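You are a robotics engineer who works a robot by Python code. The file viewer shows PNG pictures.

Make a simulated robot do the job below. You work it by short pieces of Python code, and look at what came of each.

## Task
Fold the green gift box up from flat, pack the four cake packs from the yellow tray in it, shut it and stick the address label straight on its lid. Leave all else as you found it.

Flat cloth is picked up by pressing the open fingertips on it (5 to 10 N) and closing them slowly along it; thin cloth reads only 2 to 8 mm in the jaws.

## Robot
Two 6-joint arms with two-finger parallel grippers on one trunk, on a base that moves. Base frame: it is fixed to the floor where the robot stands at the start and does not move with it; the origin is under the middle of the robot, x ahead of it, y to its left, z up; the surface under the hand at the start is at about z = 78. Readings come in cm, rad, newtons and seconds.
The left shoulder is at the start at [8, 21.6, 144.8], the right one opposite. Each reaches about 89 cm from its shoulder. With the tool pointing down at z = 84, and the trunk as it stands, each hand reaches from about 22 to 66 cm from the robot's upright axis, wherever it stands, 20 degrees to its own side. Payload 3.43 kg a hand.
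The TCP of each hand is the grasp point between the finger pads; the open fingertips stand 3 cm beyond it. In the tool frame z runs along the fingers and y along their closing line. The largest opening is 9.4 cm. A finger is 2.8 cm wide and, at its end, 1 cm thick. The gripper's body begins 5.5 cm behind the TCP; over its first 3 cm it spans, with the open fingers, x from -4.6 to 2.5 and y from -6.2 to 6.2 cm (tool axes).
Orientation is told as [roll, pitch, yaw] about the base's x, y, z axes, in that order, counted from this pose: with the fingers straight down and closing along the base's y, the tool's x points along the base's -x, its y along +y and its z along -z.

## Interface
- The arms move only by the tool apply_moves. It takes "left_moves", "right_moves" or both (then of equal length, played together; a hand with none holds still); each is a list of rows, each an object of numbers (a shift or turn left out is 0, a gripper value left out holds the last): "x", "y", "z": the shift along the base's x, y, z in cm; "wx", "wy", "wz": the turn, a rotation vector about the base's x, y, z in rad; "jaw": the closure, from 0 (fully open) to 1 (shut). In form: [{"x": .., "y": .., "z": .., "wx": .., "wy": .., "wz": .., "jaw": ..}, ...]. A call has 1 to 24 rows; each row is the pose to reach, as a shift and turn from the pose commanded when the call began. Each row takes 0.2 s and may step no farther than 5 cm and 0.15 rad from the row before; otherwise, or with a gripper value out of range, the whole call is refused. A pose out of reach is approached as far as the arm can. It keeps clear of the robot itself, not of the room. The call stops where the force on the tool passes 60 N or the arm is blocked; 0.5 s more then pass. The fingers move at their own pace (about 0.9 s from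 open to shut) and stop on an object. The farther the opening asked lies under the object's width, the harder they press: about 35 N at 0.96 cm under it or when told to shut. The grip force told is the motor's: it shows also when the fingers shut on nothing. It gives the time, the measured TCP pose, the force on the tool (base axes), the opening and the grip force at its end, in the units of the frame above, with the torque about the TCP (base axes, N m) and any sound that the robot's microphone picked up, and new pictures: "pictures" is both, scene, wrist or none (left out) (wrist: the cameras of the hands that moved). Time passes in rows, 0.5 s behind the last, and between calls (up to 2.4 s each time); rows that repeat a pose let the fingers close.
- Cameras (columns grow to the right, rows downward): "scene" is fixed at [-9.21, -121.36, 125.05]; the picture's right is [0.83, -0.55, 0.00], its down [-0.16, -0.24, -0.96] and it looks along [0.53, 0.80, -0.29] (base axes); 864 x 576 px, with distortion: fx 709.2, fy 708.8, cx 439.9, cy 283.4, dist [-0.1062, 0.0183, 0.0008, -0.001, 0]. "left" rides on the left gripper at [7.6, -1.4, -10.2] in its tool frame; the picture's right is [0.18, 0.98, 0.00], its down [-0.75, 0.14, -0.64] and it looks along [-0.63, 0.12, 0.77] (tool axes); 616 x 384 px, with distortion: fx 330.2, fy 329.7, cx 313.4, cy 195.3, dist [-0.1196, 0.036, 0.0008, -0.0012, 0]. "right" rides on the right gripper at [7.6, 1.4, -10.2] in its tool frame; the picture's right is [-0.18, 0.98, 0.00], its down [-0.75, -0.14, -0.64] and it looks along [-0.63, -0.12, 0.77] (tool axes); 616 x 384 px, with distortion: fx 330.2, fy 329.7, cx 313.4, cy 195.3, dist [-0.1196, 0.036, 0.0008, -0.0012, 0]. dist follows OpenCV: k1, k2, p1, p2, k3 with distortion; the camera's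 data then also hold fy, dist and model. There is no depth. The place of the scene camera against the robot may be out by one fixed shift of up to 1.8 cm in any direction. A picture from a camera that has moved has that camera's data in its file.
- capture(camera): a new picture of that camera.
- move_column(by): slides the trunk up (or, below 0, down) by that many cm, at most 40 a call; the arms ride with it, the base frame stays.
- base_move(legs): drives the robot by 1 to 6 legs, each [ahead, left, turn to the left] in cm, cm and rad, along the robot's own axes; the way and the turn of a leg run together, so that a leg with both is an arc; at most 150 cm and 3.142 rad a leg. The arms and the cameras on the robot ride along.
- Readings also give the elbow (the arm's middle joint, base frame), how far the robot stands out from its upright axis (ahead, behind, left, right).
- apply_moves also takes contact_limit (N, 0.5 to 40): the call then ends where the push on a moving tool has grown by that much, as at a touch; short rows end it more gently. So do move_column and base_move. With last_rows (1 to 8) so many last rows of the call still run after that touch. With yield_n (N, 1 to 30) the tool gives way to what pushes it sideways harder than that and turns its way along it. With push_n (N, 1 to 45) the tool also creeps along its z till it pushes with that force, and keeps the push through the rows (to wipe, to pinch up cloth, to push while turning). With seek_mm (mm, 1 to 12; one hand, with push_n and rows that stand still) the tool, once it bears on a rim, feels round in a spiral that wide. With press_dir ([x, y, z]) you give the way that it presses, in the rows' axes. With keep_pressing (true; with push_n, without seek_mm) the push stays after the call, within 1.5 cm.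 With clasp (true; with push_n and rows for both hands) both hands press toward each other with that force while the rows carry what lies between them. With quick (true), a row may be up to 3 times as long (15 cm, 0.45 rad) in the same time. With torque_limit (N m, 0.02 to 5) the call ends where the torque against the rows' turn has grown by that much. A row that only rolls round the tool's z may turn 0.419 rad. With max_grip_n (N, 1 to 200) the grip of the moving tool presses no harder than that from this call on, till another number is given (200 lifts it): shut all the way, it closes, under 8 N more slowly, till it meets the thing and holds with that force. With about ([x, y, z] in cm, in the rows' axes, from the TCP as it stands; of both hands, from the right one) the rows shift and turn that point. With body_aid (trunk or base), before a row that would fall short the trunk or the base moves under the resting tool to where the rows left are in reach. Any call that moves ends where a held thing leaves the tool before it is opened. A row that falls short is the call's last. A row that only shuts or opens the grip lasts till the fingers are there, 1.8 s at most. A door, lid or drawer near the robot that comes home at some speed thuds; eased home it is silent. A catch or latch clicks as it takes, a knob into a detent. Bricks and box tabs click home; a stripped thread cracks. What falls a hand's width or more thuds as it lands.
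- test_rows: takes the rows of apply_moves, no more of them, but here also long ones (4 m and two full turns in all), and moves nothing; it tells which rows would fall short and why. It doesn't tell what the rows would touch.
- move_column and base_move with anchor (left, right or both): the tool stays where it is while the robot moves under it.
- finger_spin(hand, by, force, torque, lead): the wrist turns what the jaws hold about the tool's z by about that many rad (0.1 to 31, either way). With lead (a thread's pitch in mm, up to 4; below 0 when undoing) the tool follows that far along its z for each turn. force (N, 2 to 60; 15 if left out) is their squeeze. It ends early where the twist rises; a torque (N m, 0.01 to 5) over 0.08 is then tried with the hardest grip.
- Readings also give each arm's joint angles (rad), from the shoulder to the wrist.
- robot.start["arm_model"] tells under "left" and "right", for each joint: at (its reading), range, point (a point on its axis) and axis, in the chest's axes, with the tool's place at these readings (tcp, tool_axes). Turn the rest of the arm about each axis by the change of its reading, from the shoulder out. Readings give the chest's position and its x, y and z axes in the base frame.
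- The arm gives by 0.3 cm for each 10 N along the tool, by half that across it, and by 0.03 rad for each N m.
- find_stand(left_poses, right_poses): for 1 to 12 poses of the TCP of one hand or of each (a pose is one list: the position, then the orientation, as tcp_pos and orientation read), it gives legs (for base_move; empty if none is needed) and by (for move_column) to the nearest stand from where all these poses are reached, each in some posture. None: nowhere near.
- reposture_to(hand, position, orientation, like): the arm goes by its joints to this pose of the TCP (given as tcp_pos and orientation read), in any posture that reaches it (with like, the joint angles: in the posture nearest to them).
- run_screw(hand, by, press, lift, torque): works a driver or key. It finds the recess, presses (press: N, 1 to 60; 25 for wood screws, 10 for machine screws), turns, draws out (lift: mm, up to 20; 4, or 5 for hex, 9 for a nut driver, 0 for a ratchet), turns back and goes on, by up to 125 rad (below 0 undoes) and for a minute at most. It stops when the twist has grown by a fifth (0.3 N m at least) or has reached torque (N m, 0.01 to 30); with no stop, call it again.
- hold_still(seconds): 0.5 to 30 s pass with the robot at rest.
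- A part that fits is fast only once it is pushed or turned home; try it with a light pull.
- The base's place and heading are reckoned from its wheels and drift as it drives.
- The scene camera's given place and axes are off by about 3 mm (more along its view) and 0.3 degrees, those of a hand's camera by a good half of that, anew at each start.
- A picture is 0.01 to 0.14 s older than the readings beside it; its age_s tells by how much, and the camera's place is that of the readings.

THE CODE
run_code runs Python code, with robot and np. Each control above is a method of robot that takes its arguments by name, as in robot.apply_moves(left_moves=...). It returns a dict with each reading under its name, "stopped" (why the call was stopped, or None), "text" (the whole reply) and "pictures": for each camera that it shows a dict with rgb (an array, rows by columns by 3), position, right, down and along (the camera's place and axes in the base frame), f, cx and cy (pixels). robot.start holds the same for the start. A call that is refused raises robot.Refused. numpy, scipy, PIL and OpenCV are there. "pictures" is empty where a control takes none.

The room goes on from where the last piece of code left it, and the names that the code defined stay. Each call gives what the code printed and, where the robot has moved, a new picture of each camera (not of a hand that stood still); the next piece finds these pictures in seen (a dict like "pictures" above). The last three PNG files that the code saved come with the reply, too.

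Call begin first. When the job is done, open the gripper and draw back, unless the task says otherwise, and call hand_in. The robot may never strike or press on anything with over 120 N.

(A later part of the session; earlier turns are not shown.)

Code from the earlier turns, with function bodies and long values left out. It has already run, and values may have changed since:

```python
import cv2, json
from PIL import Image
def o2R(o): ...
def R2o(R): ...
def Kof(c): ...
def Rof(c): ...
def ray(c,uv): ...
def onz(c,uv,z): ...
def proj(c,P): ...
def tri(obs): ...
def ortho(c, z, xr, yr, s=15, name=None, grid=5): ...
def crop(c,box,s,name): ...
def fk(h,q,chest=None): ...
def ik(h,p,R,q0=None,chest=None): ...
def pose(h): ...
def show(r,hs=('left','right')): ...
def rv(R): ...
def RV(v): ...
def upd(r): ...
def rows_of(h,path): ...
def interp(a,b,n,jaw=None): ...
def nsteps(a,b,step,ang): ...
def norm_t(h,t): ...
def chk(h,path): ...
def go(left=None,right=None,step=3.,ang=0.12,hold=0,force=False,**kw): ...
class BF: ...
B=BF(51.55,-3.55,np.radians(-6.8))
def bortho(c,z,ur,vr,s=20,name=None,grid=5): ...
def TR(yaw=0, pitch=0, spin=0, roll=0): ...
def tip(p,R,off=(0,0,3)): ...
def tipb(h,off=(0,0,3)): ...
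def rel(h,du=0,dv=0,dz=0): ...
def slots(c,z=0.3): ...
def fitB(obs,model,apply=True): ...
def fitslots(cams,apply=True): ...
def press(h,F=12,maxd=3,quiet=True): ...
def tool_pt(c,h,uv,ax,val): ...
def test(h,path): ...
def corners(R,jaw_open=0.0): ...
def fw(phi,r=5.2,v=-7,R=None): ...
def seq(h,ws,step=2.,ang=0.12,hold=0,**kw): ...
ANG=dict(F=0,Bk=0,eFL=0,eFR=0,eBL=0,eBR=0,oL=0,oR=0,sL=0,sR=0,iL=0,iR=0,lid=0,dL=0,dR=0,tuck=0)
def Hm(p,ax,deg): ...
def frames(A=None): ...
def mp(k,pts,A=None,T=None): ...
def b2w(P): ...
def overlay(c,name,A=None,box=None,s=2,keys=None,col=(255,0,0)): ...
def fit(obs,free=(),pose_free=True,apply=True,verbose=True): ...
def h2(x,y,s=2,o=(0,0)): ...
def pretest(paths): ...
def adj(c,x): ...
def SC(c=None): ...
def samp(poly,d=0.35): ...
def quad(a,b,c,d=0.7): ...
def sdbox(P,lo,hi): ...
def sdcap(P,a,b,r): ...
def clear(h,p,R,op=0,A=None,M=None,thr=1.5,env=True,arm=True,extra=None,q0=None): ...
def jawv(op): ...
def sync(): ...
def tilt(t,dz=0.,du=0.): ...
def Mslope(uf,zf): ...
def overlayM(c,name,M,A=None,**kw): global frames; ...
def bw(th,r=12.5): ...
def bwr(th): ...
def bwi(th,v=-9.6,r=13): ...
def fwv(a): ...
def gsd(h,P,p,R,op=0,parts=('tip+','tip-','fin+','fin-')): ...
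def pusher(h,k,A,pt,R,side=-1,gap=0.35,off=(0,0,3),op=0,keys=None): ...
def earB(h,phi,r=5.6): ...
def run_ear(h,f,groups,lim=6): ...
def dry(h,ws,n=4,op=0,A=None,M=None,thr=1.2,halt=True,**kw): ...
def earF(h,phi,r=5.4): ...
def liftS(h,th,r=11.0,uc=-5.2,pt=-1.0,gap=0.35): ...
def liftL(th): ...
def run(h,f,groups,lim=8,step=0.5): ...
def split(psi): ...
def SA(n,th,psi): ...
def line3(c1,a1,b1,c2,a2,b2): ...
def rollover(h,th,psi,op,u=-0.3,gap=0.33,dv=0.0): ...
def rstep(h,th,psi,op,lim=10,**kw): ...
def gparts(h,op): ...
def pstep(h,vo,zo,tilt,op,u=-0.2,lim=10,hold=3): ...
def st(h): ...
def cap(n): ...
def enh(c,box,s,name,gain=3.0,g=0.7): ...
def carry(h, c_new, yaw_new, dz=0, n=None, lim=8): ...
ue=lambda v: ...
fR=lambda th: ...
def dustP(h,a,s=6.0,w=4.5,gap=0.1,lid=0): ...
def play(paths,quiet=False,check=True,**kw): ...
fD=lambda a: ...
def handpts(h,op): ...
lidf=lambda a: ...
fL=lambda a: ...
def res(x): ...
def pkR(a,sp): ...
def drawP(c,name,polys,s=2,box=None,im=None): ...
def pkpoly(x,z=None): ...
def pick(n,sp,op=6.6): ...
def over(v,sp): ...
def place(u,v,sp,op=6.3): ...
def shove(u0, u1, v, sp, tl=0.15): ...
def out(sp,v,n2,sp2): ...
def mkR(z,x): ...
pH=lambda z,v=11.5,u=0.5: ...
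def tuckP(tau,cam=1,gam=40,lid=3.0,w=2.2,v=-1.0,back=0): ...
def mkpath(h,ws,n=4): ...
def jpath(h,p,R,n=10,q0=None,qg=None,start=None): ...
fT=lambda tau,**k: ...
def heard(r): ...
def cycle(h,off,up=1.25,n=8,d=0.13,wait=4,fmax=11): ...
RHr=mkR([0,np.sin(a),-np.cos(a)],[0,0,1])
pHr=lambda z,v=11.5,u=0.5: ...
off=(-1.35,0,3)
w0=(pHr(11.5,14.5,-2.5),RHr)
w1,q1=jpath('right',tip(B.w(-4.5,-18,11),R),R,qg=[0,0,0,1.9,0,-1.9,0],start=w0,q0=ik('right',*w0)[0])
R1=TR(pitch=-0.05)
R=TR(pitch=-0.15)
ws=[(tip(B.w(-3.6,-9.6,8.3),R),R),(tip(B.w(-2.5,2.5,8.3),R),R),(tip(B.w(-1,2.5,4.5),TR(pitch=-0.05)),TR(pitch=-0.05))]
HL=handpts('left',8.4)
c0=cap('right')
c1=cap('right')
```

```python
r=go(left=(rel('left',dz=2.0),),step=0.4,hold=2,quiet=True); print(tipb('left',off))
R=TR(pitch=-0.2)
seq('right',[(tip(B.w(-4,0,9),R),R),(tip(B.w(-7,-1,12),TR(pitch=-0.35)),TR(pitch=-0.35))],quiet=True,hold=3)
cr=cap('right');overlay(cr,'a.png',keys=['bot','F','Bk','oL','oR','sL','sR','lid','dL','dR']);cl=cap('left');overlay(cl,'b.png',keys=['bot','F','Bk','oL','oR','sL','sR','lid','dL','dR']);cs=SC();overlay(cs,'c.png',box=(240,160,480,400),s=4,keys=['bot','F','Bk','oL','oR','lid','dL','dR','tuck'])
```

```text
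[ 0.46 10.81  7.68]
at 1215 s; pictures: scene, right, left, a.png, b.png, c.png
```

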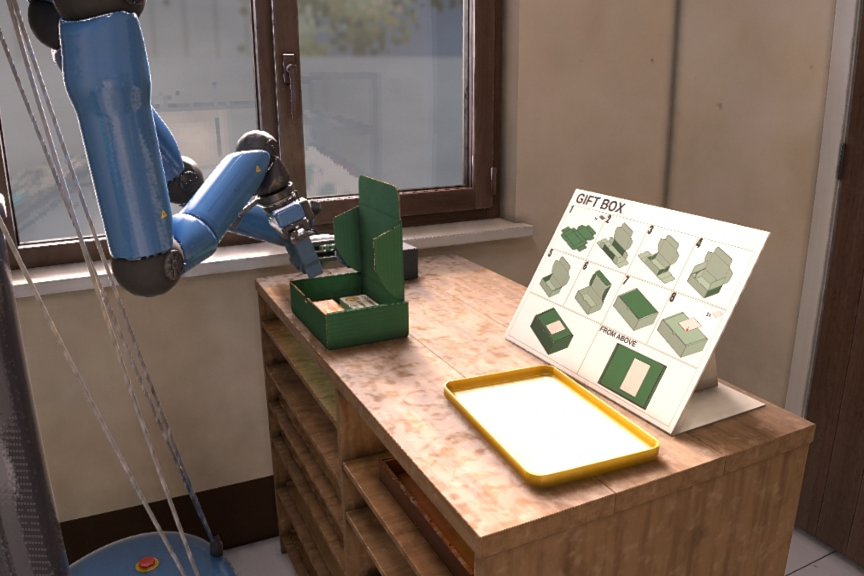

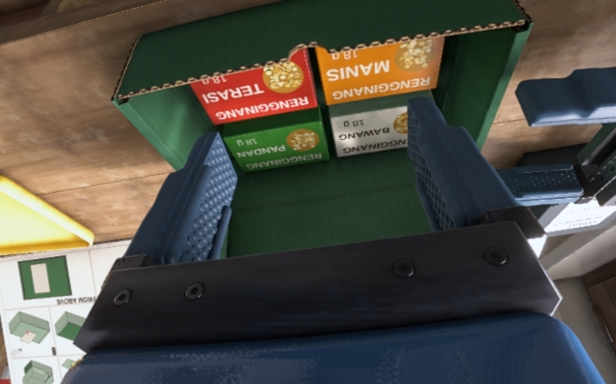

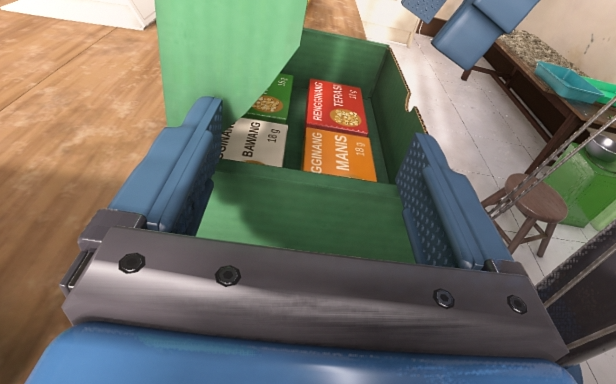

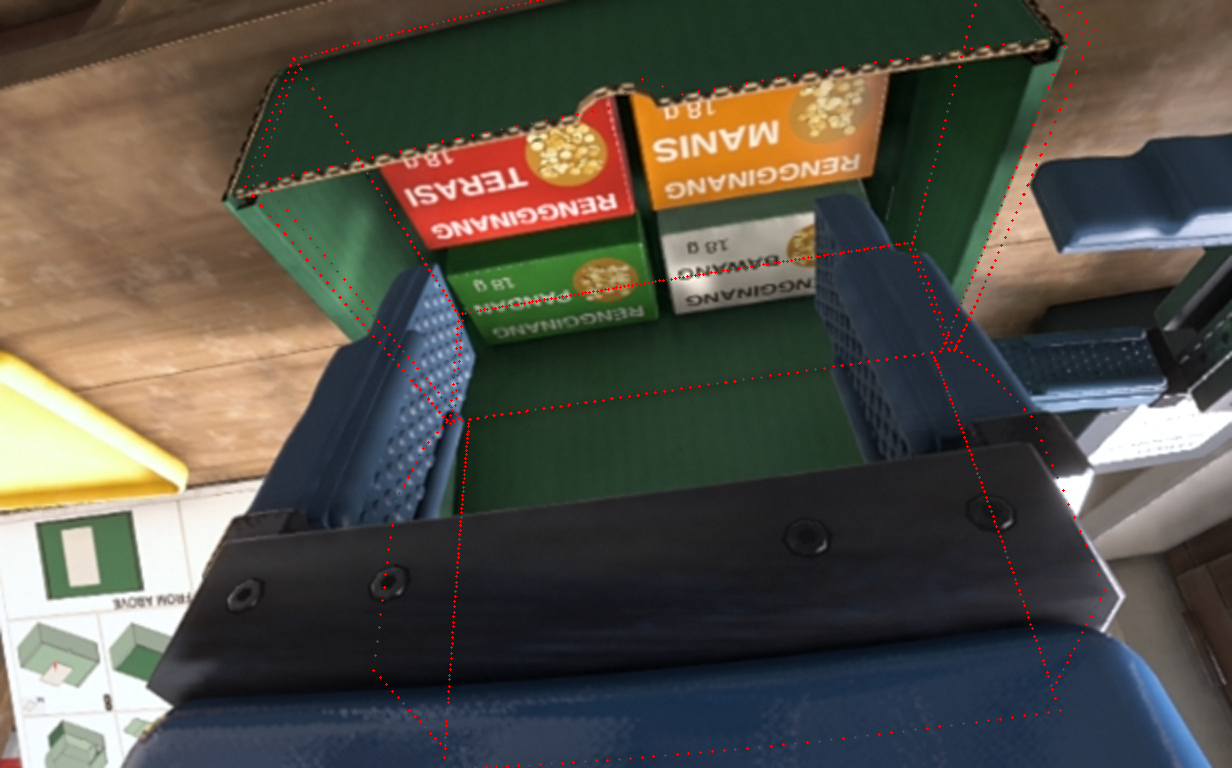

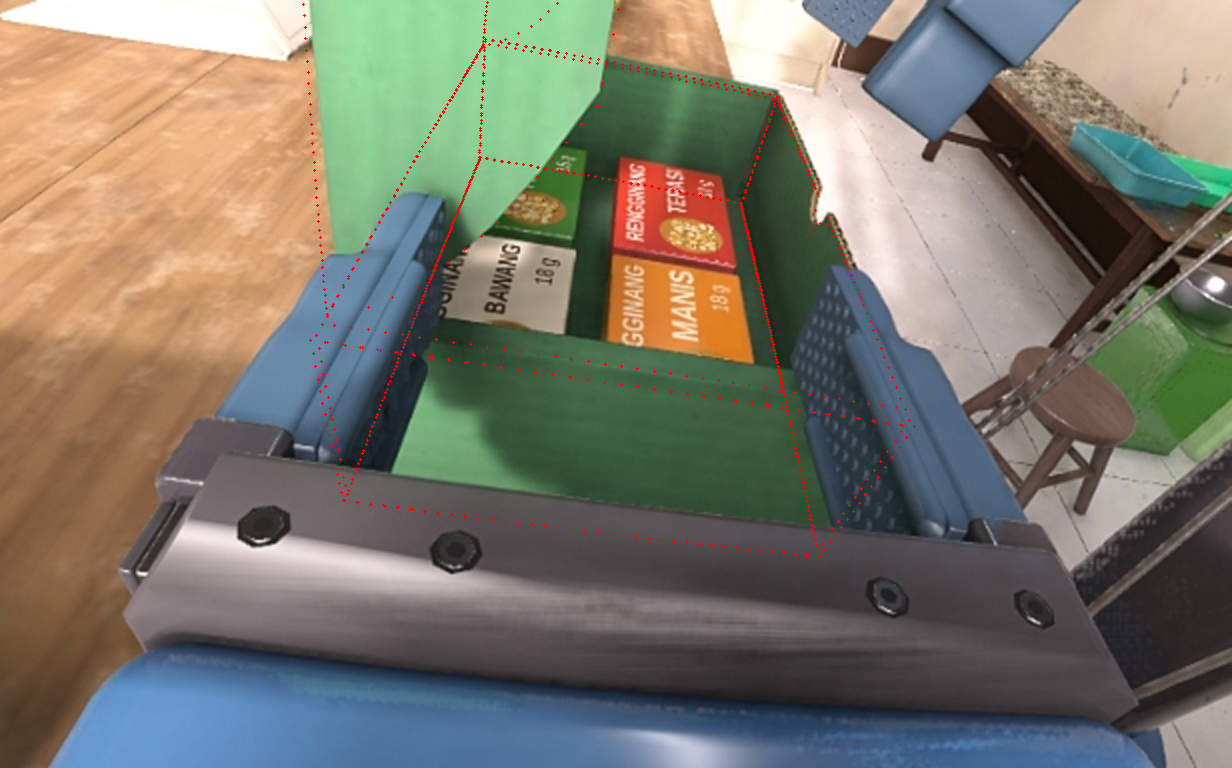

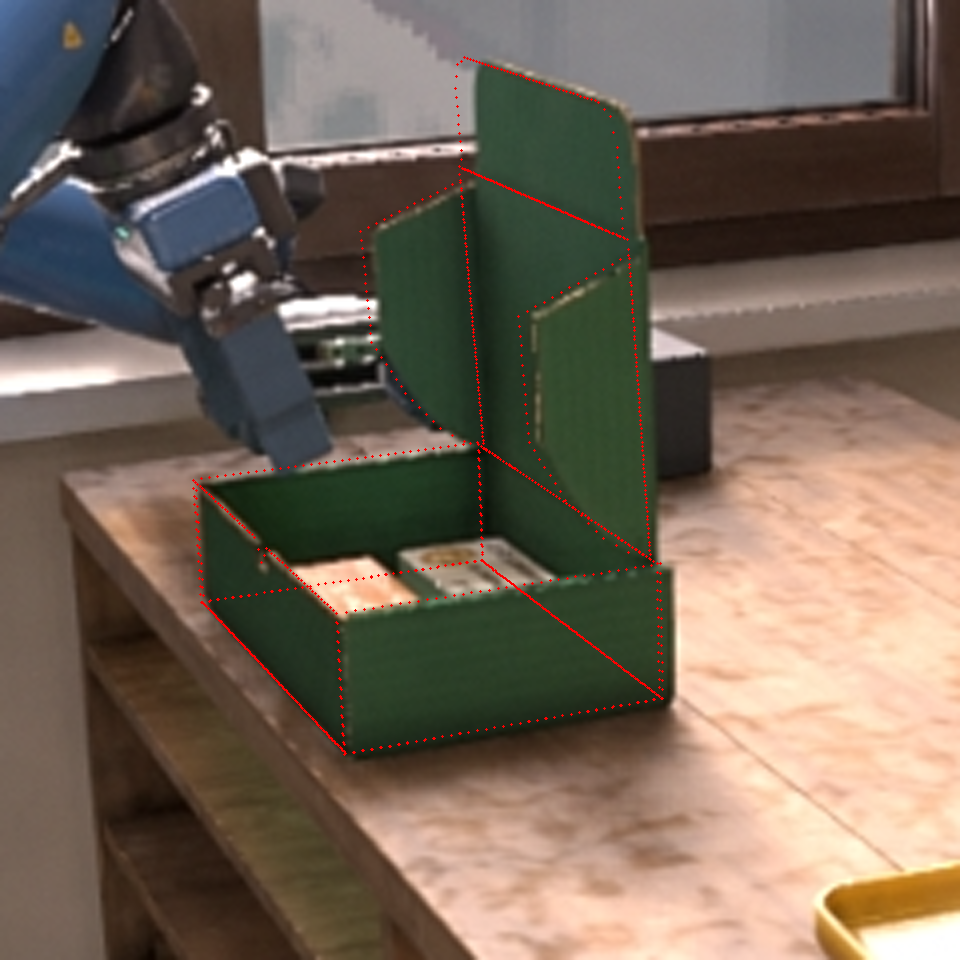

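```python
fit([(cr,'oL',(-7.7,18.4),h2(1061,46)),(cr,'oR',(-7.7,-18.4),h2(228,203)),(cr,'F',(-13.15,0),h2(618,90)),(cr,'oR',(-7.7,-11.85),h2(281,68)),
     (cl,'oR',(-7.7,-18.4),h2(778,92)),(cl,'F',(-14.15,-1),h2(821,185)),(cl,'F',(-14.15,1),h2(831,216))])
fit([(cs,'dR',(26.6,-16.35),h2(535,319,4,(240,160))),(cs,'dL',(26.6,16.35),h2(374,238,4,(240,160))),(cs,'lid',(29.2,-10.85),h2(643,243,4,(240,160)))],free=['lid'],pose_free=False)
a=np.radians(85); RH=mkR([0,-np.sin(a),-np.cos(a)],[0,0,1])
seq('left',[(pH(7.7,11.6,-1.9),RH),(pH(7.2,10.4,-1.9),RH)],step=0.6,quiet=True,hold=2,contact_limit=3); print(tipb('left',off))
for i in range(12):
    r=go(left=(rel('left',dz=-0.14),),hold=2,quiet=True); print(tipb('left',off),r['left_mean force'],r['left_moment'])
    if r['left_mean force'][2]>21: break
```

```text
dpose [ 0.13 -0.74] -0.3 {} res [1.9 4.1 0.4 1.6 3.1 5.9 7.2] B0 [-4.24 -0.32] -0.3
dpose [0. 0.] 0.0 {'lid': 2.1} res [1.1 1.7 0.5] B0 [-4.24 -0.32] -0.3
[-1.97 10.2   7.06]
[-1.95 10.21  7.04] [-0.35, -0.07, 0.05] [-0.01, -0.02, -0.02]
[-1.79 10.22  7.  ] [0.06, -0.13, -0.24] [0.02, 0.03, 0.02]
[-1.92 10.37  6.8 ] [-0.7, -0.31, 2.06] [-0.05, 0.04, 0.02]
  >> heard: click, click
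[-1.92 10.32  6.78] [0.95, 0.88, 3.7] [-0.01, 0.07, -0.02]
[-1.93 10.33  6.76] [-0.3, 0.31, 6.82] [-0.14, 0.13, -0.04]
[-1.89 10.33  6.77] [-1.8, -0.25, 11.79] [-0.22, 0.13, 0.0]
[-1.89 10.28  6.77] [-0.35, -0.48, 15.01] [-0.27, 0.24, -0.03]
[-1.93 10.24  6.76] [-1.69, -0.27, 16.59] [-0.36, 0.28, 0.05]
[-1.94 10.23  6.72] [-2.13, -1.06, 20.0] [-0.38, 0.34, 0.03]
[-1.98 10.23  6.6 ] [-1.4, -0.06, 23.42] [-0.39, 0.36, 0.04]
at 1225 s; pictures: scene, left
```

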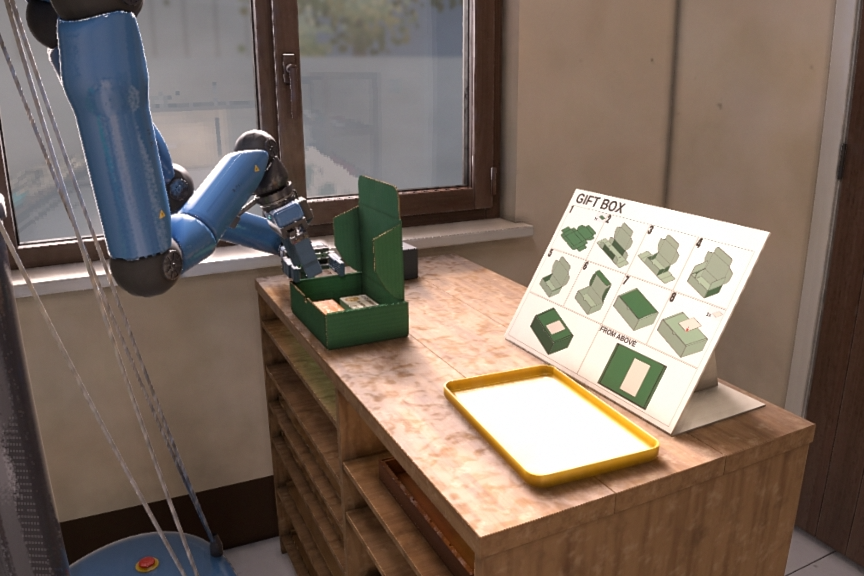

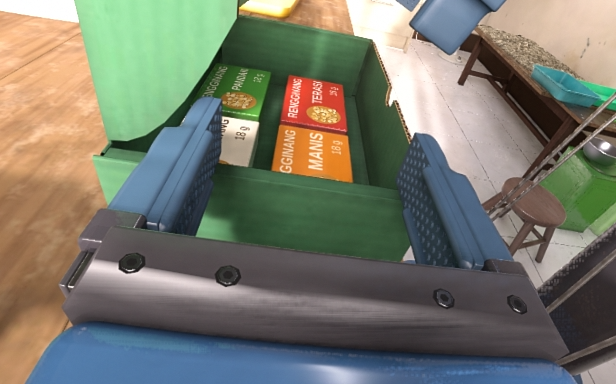

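```python
for i in range(2):
    r=go(left=(rel('left',dz=-0.12),),hold=2,quiet=True); print(tipb('left',off),r['left_mean force'],r['left_moment'])
cycle('left',off,up=1.6,n=12,fmax=13)
```

```text
[-1.98 10.23  6.58] [-2.08, 0.28, 26.31] [-0.42, 0.37, -0.04]
[-1.98 10.23  6.59] [-2.8, -0.53, 28.93] [-0.49, 0.42, 0.01]
up [-1.98 10.21  7.09] [0.19, 0.16, 0.36]
[]
[-1.94 10.26  7.01] [0.48, 0.05, -0.18]
[-2.02 10.22  6.9 ] [0.3, 0.45, -0.09]
[-2.05 10.26  6.75] [-0.7, 0.1, 0.34]
[-1.94 10.21  6.63] [-0.03, 0.09, 0.62]
[-1.93 10.22  6.61] [-0.26, 0.54, 3.51]
[-1.94 10.22  6.61] [-1.2, -0.27, 6.1]
[-1.93 10.21  6.61] [-1.5, -0.17, 11.48]
[-1.91 10.3   6.64] [-2.29, -0.46, 13.98]
at 1237 s; pictures: scene
```

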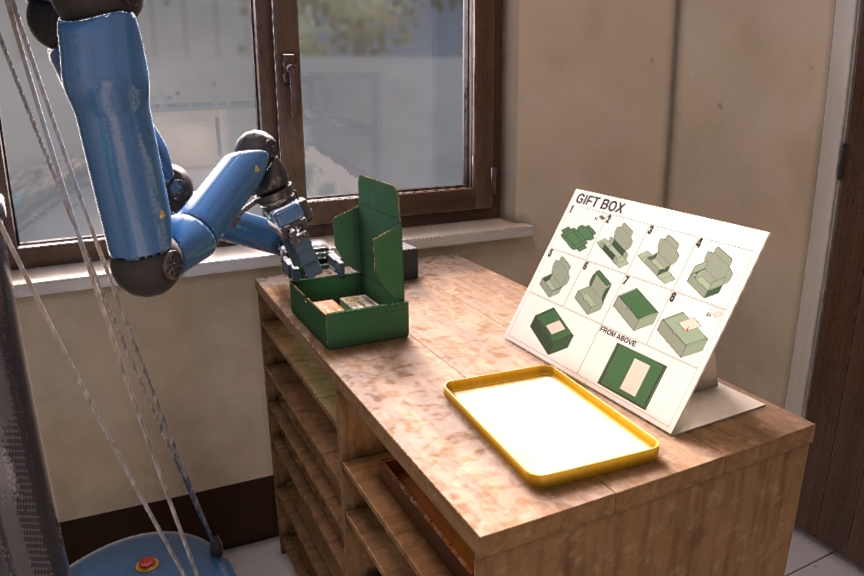

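```python
HL=handpts('left',8.4)
fT=lambda tau,**k: tuckP(tau,1,gam=38,v=1.0,w=2.45,lid=2.1,**k)
p,R=fT(0,back=6.0)
Rn=TR(pitch=-0.55,roll=0.45)
w0=(tip(B.w(-5,-6,22),Rn),Rn,jawv(3.5))
Rq=RV(B.R@[0,-0.3,0])@R
wq=(tip(B.w(0.0,-2.7,28.6),Rq),Rq)
w1,q1=jpath('right',*wq,qg=[-0.06,0.3,0,1.8,0.72,-1.7,2.08],start=w0,q0=ik('right',*w0[:2])[0])
wsT=[w0]+w1+[(p+[0,0,0.3],R),fT(0)]
print([B.b(w[0]+w[1]@[0,0,3]).round(1).tolist() for w in wsT],q1.round(2))
dry('right',wsT,n=3,op=3.5,thr=1.2,halt=False,extra={'hold':HL})
test('right',[(w[0],w[1],None) for w in wsT]+[(*fT(t),None) for t in (20,40,60,70,80,90,100)])
print(chk('right',wsT+[fT(t) for t in range(10,101,10)])[1][-13:].round(2))
print(clear('right',*fT(100),0.75,{'tuck':100},thr=2.5,extra={'hold':HL}))
```

```text
[[-5.0, -6.0, 22.0], [-4.4, -5.5, 22.4], [-3.9, -5.0, 22.9], [-3.3, -4.5, 23.5], [-2.8, -4.1, 24.1], [-2.3, -3.7, 24.7], [-1.8, -3.4, 25.4], [-1.3, -3.2, 26.1], [-0.9, -3.0, 26.9], [-0.4, -2.8, 27.7], [-0.0, -2.7, 28.6], [6.8, -2.7, 29.1], [7.0, 1.0, 24.1]] [-0.07  0.21  0.    2.28  0.64 -1.94  2.05]
    [ 4.56 -2.7  28.9 ] {'tuck': (0.86, 'tip+'), 'IK': 0.6}
    [ 6.84 -2.69 29.09] {'IK': 1.2}
    [ 6.89 -1.46 27.41] {'IK': 0.2}
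    [ 7.01  1.   24.06] {'tuck': (0.81, 'bump')}
right hand would fall short: row 12 (row 12: joint 5 at its end (1 is at the shoulder); short by 4.0 cm and 0.175 rad; another posture of the arm reaches the last pose; with body_aid the robot looks for a place from which the rows are in reach)
[[-0.07  0.21  0.    2.28  0.64 -1.94  2.05]
 [-0.02  0.47  0.    1.87  0.77 -2.01  2.16]
 [-0.1   0.44  0.    1.77  0.68 -1.92  2.12]
 [-0.12  0.35  0.    1.9   0.61 -1.82  2.03]
 [-0.14  0.25  0.    2.01  0.55 -1.69  1.93]
 [-0.16  0.15  0.    2.09  0.49 -1.54  1.82]
 [-0.19  0.05  0.    2.14  0.45 -1.35  1.71]
 [-0.21 -0.05  0.    2.15  0.43 -1.13  1.59]
 [-0.23 -0.13  0.    2.14  0.45 -0.89  1.45]
 [-0.25 -0.19  0.    2.08  0.52 -0.65  1.26]
 [-0.26 -0.23  0.    2.    0.75 -0.42  0.92]
 [-0.26 -0.24  0.    1.9   1.36 -0.28  0.2 ]
 [-0.26 -0.22  0.    1.77  2.14 -0.35 -0.68]]
{'lid': (1.36, 'tip-'), 'tuck': (0.12, 'fin-')}
at 1237 s; pictures: scene
```

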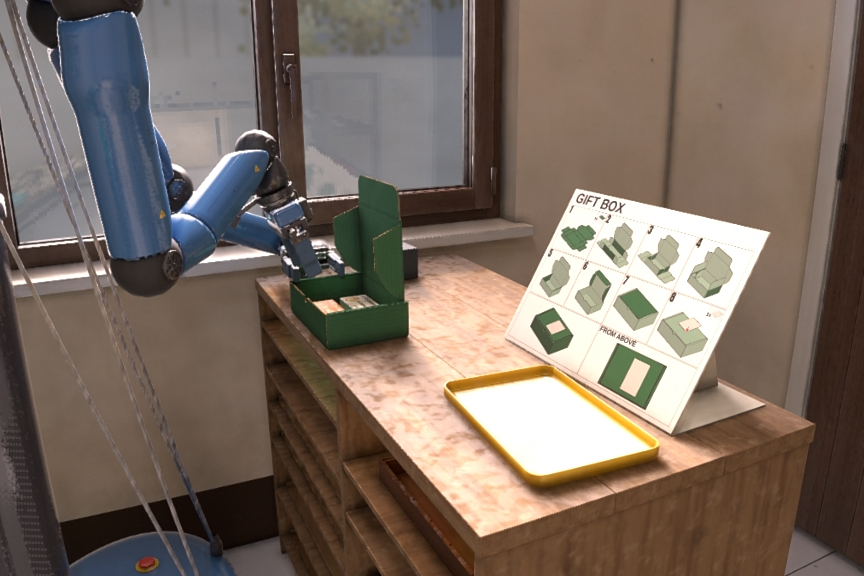

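```python
fT=lambda tau,**k: tuckP(tau,1,gam=39,v=-1.0,w=2.45,lid=2.1,**k)
p0_,R=fT(0)
def tp(tipB,pitch):
    Rq=RV(B.R@[0,pitch,0])@R; return (tip(B.w(*tipB),Rq),Rq)
w0=(tip(B.w(-5,-7,22),Rn),Rn,jawv(4))
wq=tp((0.0,-4.7,28.9),-0.35)
w1,q1=jpath('right',*wq,qg=[-0.06,0.3,0,1.8,0.72,-1.7,2.08],start=w0,q0=ik('right',*w0[:2])[0])
wsT=[w0]+w1+[tp((3.5,-4.7,29.6),-0.25),tp((6.9,-4.7,29.0),-0.16),tp((7.1,-2.6,26.2),-0.06),fT(0)]
dry('right',wsT,n=3,op=4,thr=1.2,halt=True,extra={'hold':HL})
test('right',[(w[0],w[1],None) for w in wsT]+[(*fT(t),None) for t in (20,40,60,70,80,90,100)])
print(chk('right',wsT+[fT(t) for t in range(10,101,10)])[1][-14:].round(2))
print(clear('right',*fT(100),0.75,{'tuck':100},thr=2.5,extra={'hold':HL}))
seq('right',wsT[:-3],quiet=True,hold=1,max_grip_n=22)
r=seq('right',wsT[-3:],step=0.7,quiet=True,hold=2,contact_limit=3); st('right')
cr=cap('right');overlay(cr,'a.png',keys=['lid','tuck','dL','dR']);cs=SC();overlay(cs,'c.png',box=(260,100,500,360),s=3.5,keys=['lid','tuck'])
```

```text
every row is in reach
[[ 0.01  0.32  0.    2.15  0.72 -1.99  2.04]
 [ 0.02  0.42  0.    1.97  0.74 -2.    2.05]
 [-0.02  0.43  0.    1.86  0.73 -1.97  2.08]
 [-0.05  0.42  0.    1.79  0.72 -1.93  2.09]
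 [-0.06  0.34  0.    1.91  0.66 -1.84  2.  ]
 [-0.08  0.24  0.    2.02  0.6  -1.71  1.89]
 [-0.1   0.14  0.    2.1   0.55 -1.55  1.78]
 [-0.12  0.04  0.    2.15  0.52 -1.37  1.66]
 [-0.14 -0.06  0.    2.16  0.52 -1.15  1.52]
 [-0.15 -0.14  0.    2.15  0.55 -0.92  1.36]
 [-0.17 -0.21  0.    2.1   0.66 -0.69  1.13]
 [-0.18 -0.24  0.    2.02  0.91 -0.49  0.77]
 [-0.18 -0.25  0.    1.91  1.43 -0.38  0.14]
 [-0.17 -0.23  0.    1.78  2.02 -0.43 -0.55]]
{'lid': (1.34, 'tip-'), 'tuck': (0.12, 'fin-'), 'dR': (0.98, 'bump')}
op 3.98 g 0.1 F [ 0.25  0.2  -0.16] M [-0.01  0.02 -0.01] hold [-2.15 -0.54 14.07] out [ 5.09 -1.03 24.08]
at 1249 s; pictures: scene, right, a.png, c.png
```

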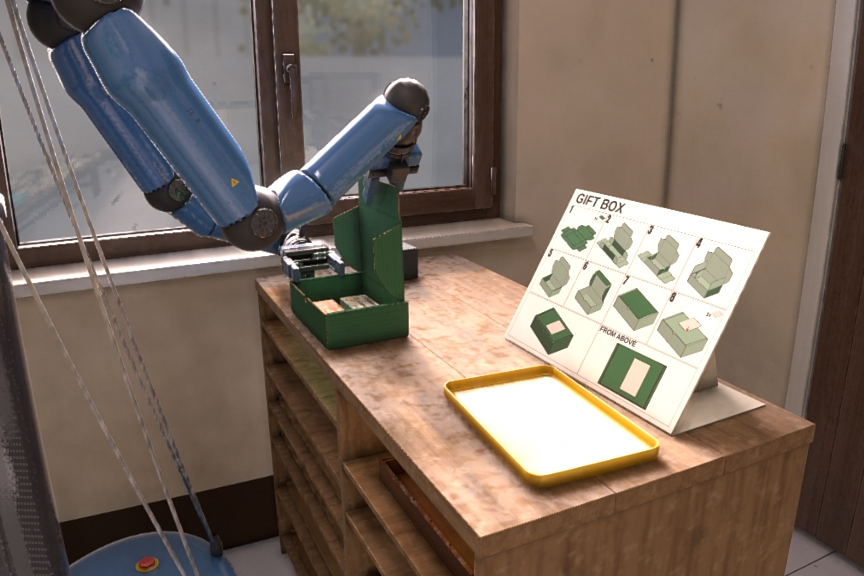

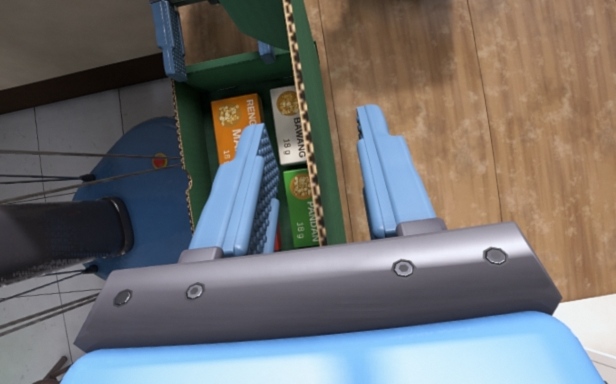

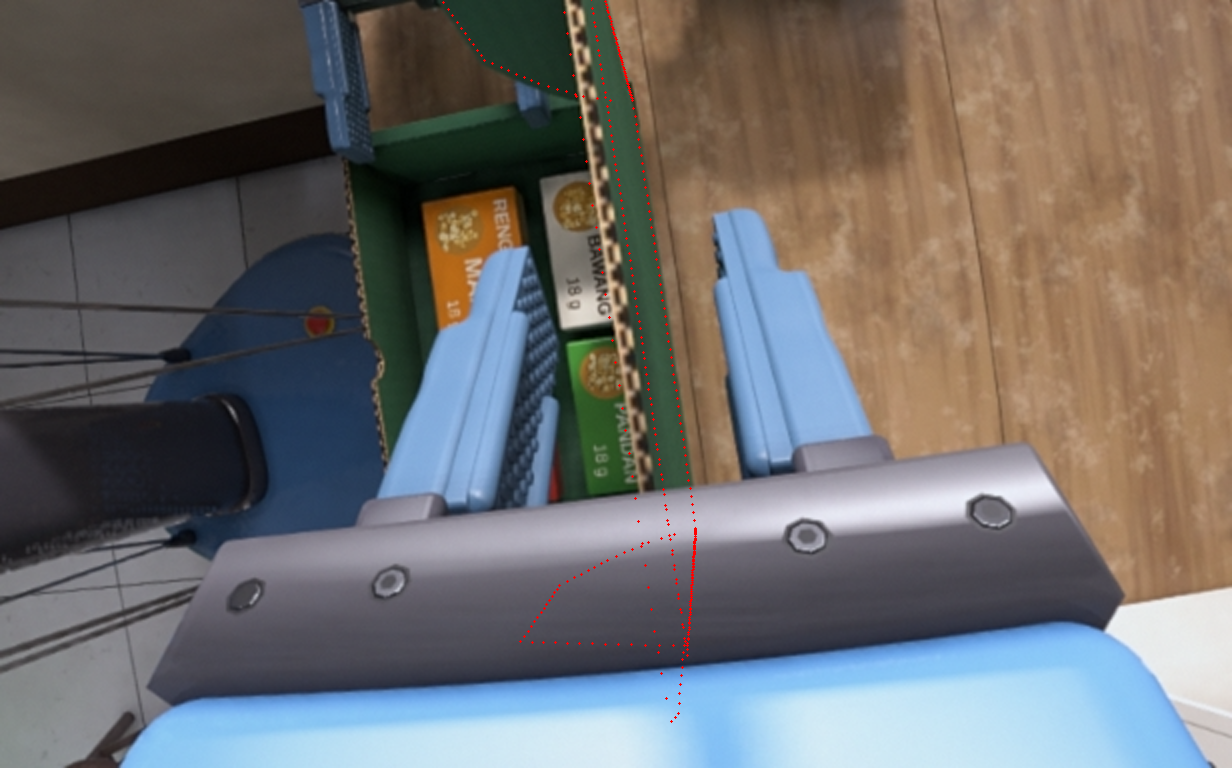

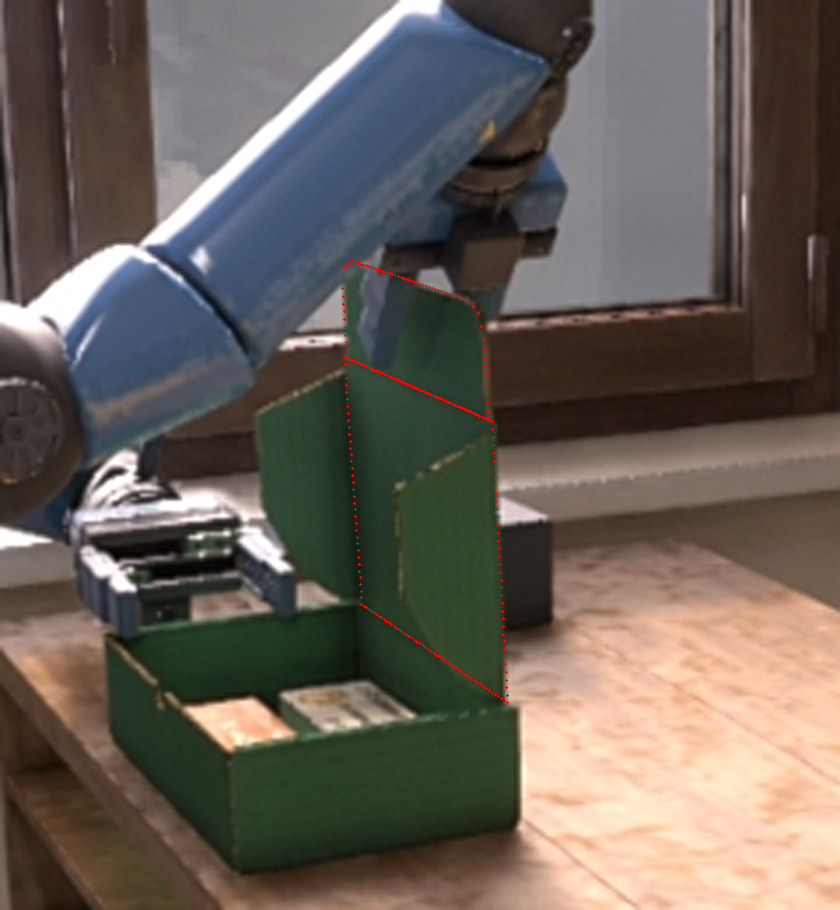

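```python
r=go(right=(None,None,1.0),hold=6,quiet=True,max_grip_n=22); st('right')
for grp in ([4,8],[14,20],[28,36],[43,50]):
    r=seq('right',[fT(t) for t in grp],step=0.5,ang=0.05,hold=2,quiet=True,contact_limit=12); print(grp,end=' '); st('right')
    if r['stopped']: break
cs=SC();overlay(cs,'c.png',{'tuck':50},box=(260,100,500,360),s=3.5,keys=['lid','tuck','F'])
```

```text
op 0.64 g 28.2 F [-0.35 -0.09  0.17] M [-0.04  0.06  0.05] hold [-1.73 -0.49 14.06] out [ 6.77 -0.96 23.97] 
[4, 8] op 0.64 g 28.3 F [-1.    1.94  1.42] M [-0.03  0.13 -0.06] hold [-0.36 -1.4  12.96] out [ 6.34 -0.87 23.86] 
[14, 20] op 0.65 g 28.7 F [-2.15  1.69  3.57] M [-0.03  0.28 -0.02] hold [-0.59 -1.32 13.4 ] out [ 5.91 -0.94 23.68] 
[28, 36] op 0.65 g 28.5 F [-1.76 -0.19  3.2 ] M [0.08 0.24 0.02] hold [-0.63 -0.35 13.18] out [ 5.23 -1.08 23.28] 
[43, 50] op 0.65 g 28.3 F [-1.68 -0.02  2.82] M [-0.07  0.18 -0.01] hold [-0.5  -0.96 12.72] out [ 4.89 -1.02 22.95]
at 1259 s; pictures: scene, right, c.png
```

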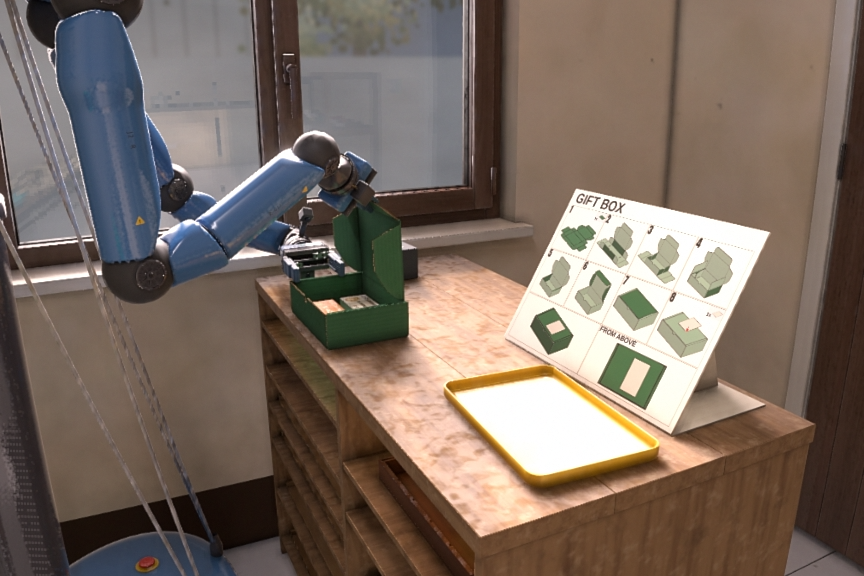

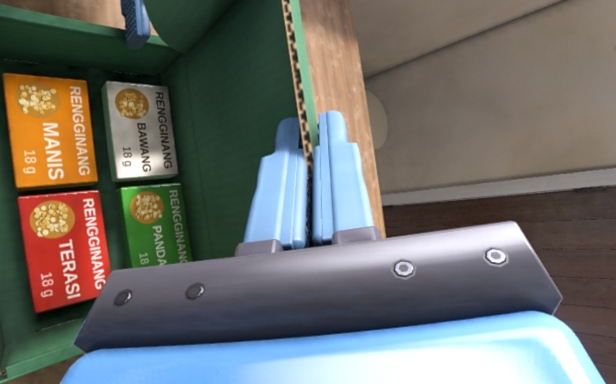

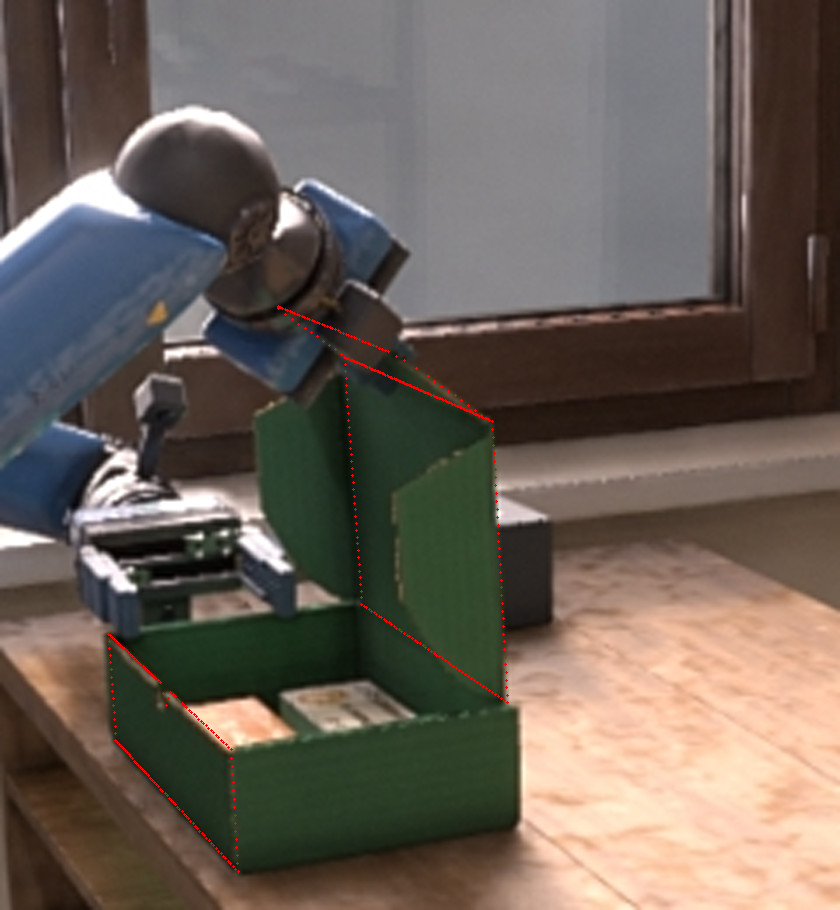

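```python
ok=True
for grp in ([58,66],[72,78],[82,86,89],[92,95,98,101]):
    r=seq('right',[fT(t) for t in grp],step=0.4,ang=0.03,hold=2,quiet=True,contact_limit=12); print(grp,end=' '); st('right')
    if r['stopped']: ok=False; break
cs=SC();overlay(cs,'c.png',{'tuck':101},box=(260,100,500,360),s=3.5,keys=['lid','tuck','F'])
if ok:
    for grp in ([97,93,89,85,80],[72,64],[58]):
        r=seq('right',[fT(t) for t in grp],step=0.4,ang=0.035,hold=2,quiet=True,contact_limit=12); print(grp,end=' '); st('right')
    r=go(right=(None,None,jawv(3.5)),hold=4,quiet=True); st('right')
    cs=SC();overlay(cs,'b.png',{'tuck':58},box=(260,100,500,360),s=3.5,keys=['lid','tuck','F'])
```

```text
[58, 66] op 0.64 g 28.7 F [-1.65 -1.4   3.45] M [-0.06  0.11  0.04] hold [-0.46  0.73 12.93] out [ 4.66 -0.94 22.21] 
[72, 78] op 0.64 g 28.0 F [-1.54  0.89  3.5 ] M [-0.06  0.03  0.06] hold [-0.18 -0.31 12.88] out [ 4.54 -1.02 21.59] 
[82, 86, 89] op 0.64 g 28.0 F [-1.02  0.61  2.  ] M [-0.06  0.04  0.  ] hold [-1.12 -0.4  13.13] out [ 4.72 -0.92 21.2 ] 
[92, 95, 98, 101] op 0.64 g 28.3 F [-1.48 -0.34  3.54] M [-0.01  0.01  0.04] hold [-0.38 -0.15 12.88] out [ 4.73 -1.03 20.62] 
[97, 93, 89, 85, 80] op 0.64 g 28.2 F [-0.44 -0.11  1.64] M [ 0.    0.   -0.04] hold [-0.3  -0.43 13.05] out [ 4.69 -1.09 21.47] 
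[72, 64] op 0.64 g 28.3 F [-0.01 -0.46  1.6 ] M [-0.08 -0.07 -0.04] hold [-1.36 -0.65 13.93] out [ 4.55 -0.94 22.1 ] 
[58] op 0.64 g 28.1 F [0.15 0.12 0.48] M [-0.03 -0.05  0.  ] hold [-1.08 -0.97 13.9 ] out [ 4.8  -0.98 22.48] 
op 3.43 g 0.1 F [ 0.1  -0.2   0.11] M [0.03 0.   0.01] hold [-1.11 -0.4  13.63] out [ 4.15 -0.98 21.22]
at 1276 s; pictures: scene, right, c.png, b.png
```

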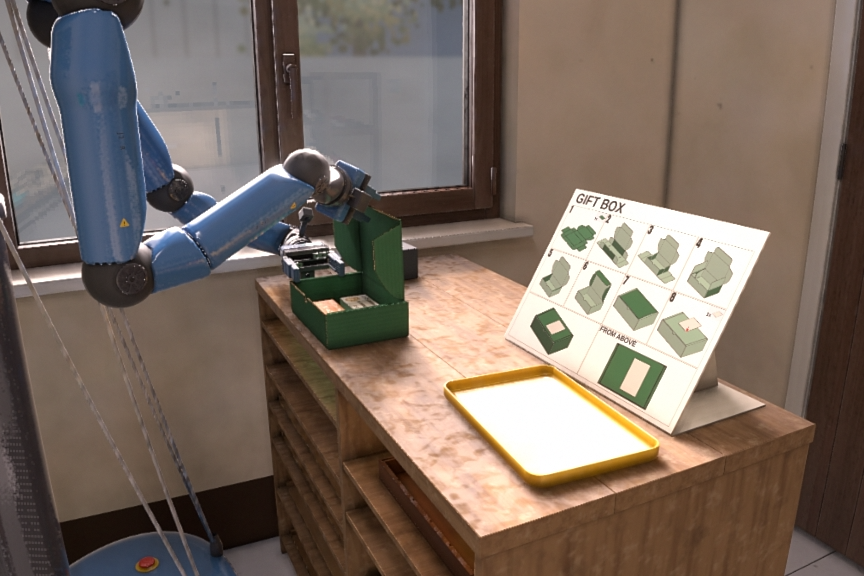

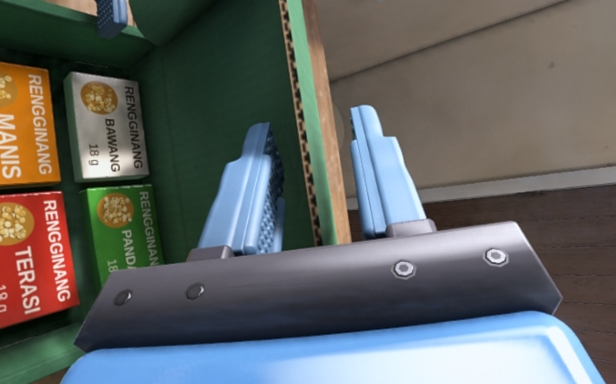

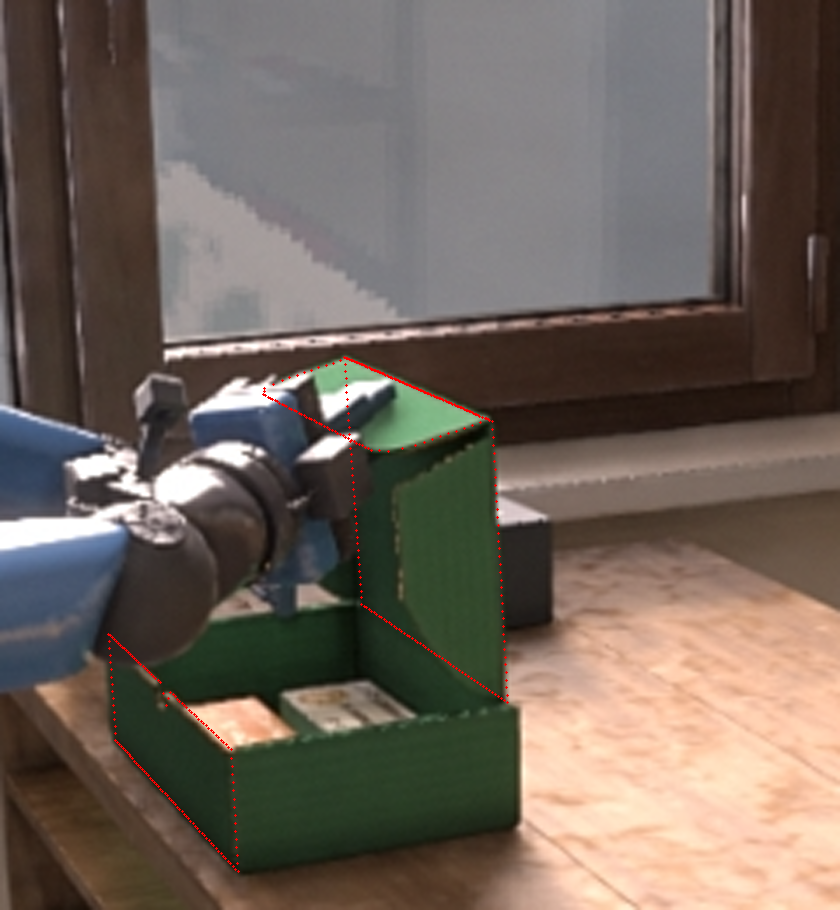

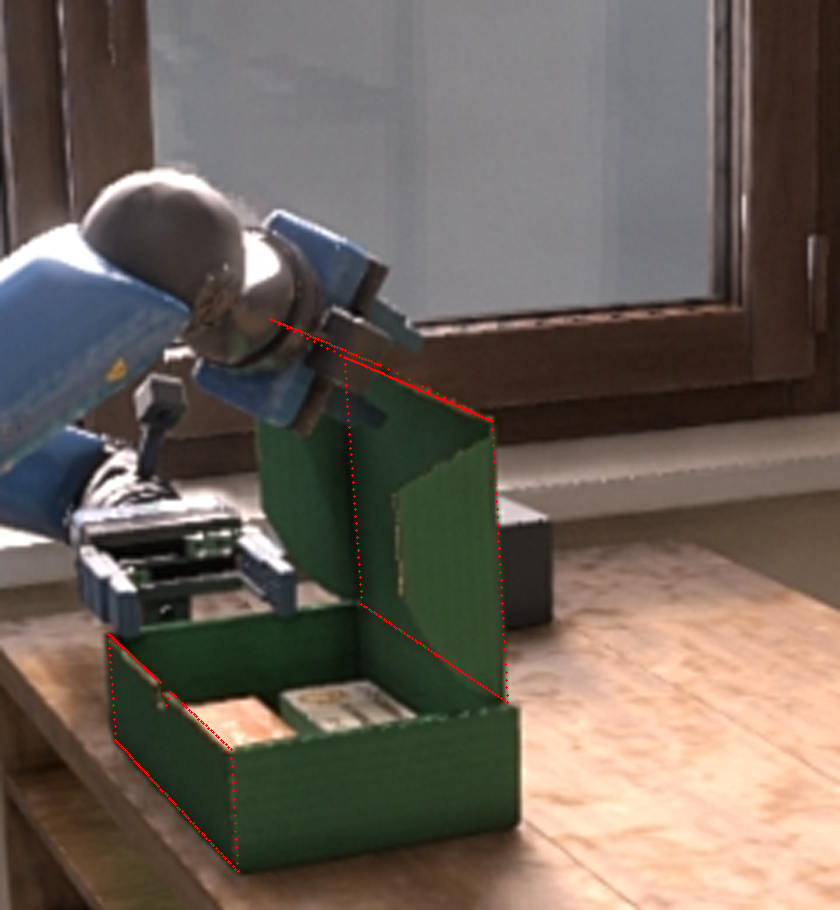

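```python
ANG['tuck']=57
p,R=fT(58,back=7)
Rn=TR(pitch=-0.6,spin=np.pi/2*0.9)
ws=[(p,R),(tip(B.w(-6,-5,24),Rn),Rn)]
dry('right',ws,n=4,op=3.5,thr=1.0,extra={'hold':HL}); seq('right',ws,step=1.5,quiet=True,hold=1,contact_limit=5)
seq('left',[(rel('left',dz=1.5),),(rel('left',dz=2.2,dv=3,du=-2.5),)],step=0.5,quiet=True,hold=1)
print(tipb('left'),tipb('right'))
r=upd(robot.base_move(legs=[[4,0.5,0]])); r=upd(robot.hold_still(seconds=0.8)); sync(); print(r['robot x, y, heading'],r['chest position'],tipb('left'),tipb('right'))
KK=['bot','F','Bk','oL','oR','sL','sR','lid','dL','dR','tuck']
cr=cap('right');overlay(cr,'a.png',keys=KK);cl=cap('left');overlay(cl,'b.png',keys=KK);cs=SC();overlay(cs,'c.png',box=(240,160,480,400),s=4,keys=KK)
```

```text
[-4.45 13.04  9.64] [-5.89 -4.89 23.79]
[2.07, -0.05, -0.0] [1.87, 0.02, 135.73] [-0.68 14.04  9.81] [-2.04 -4.   23.67]
at 1290 s; pictures: scene, right, left, a.png, b.png, c.png
```

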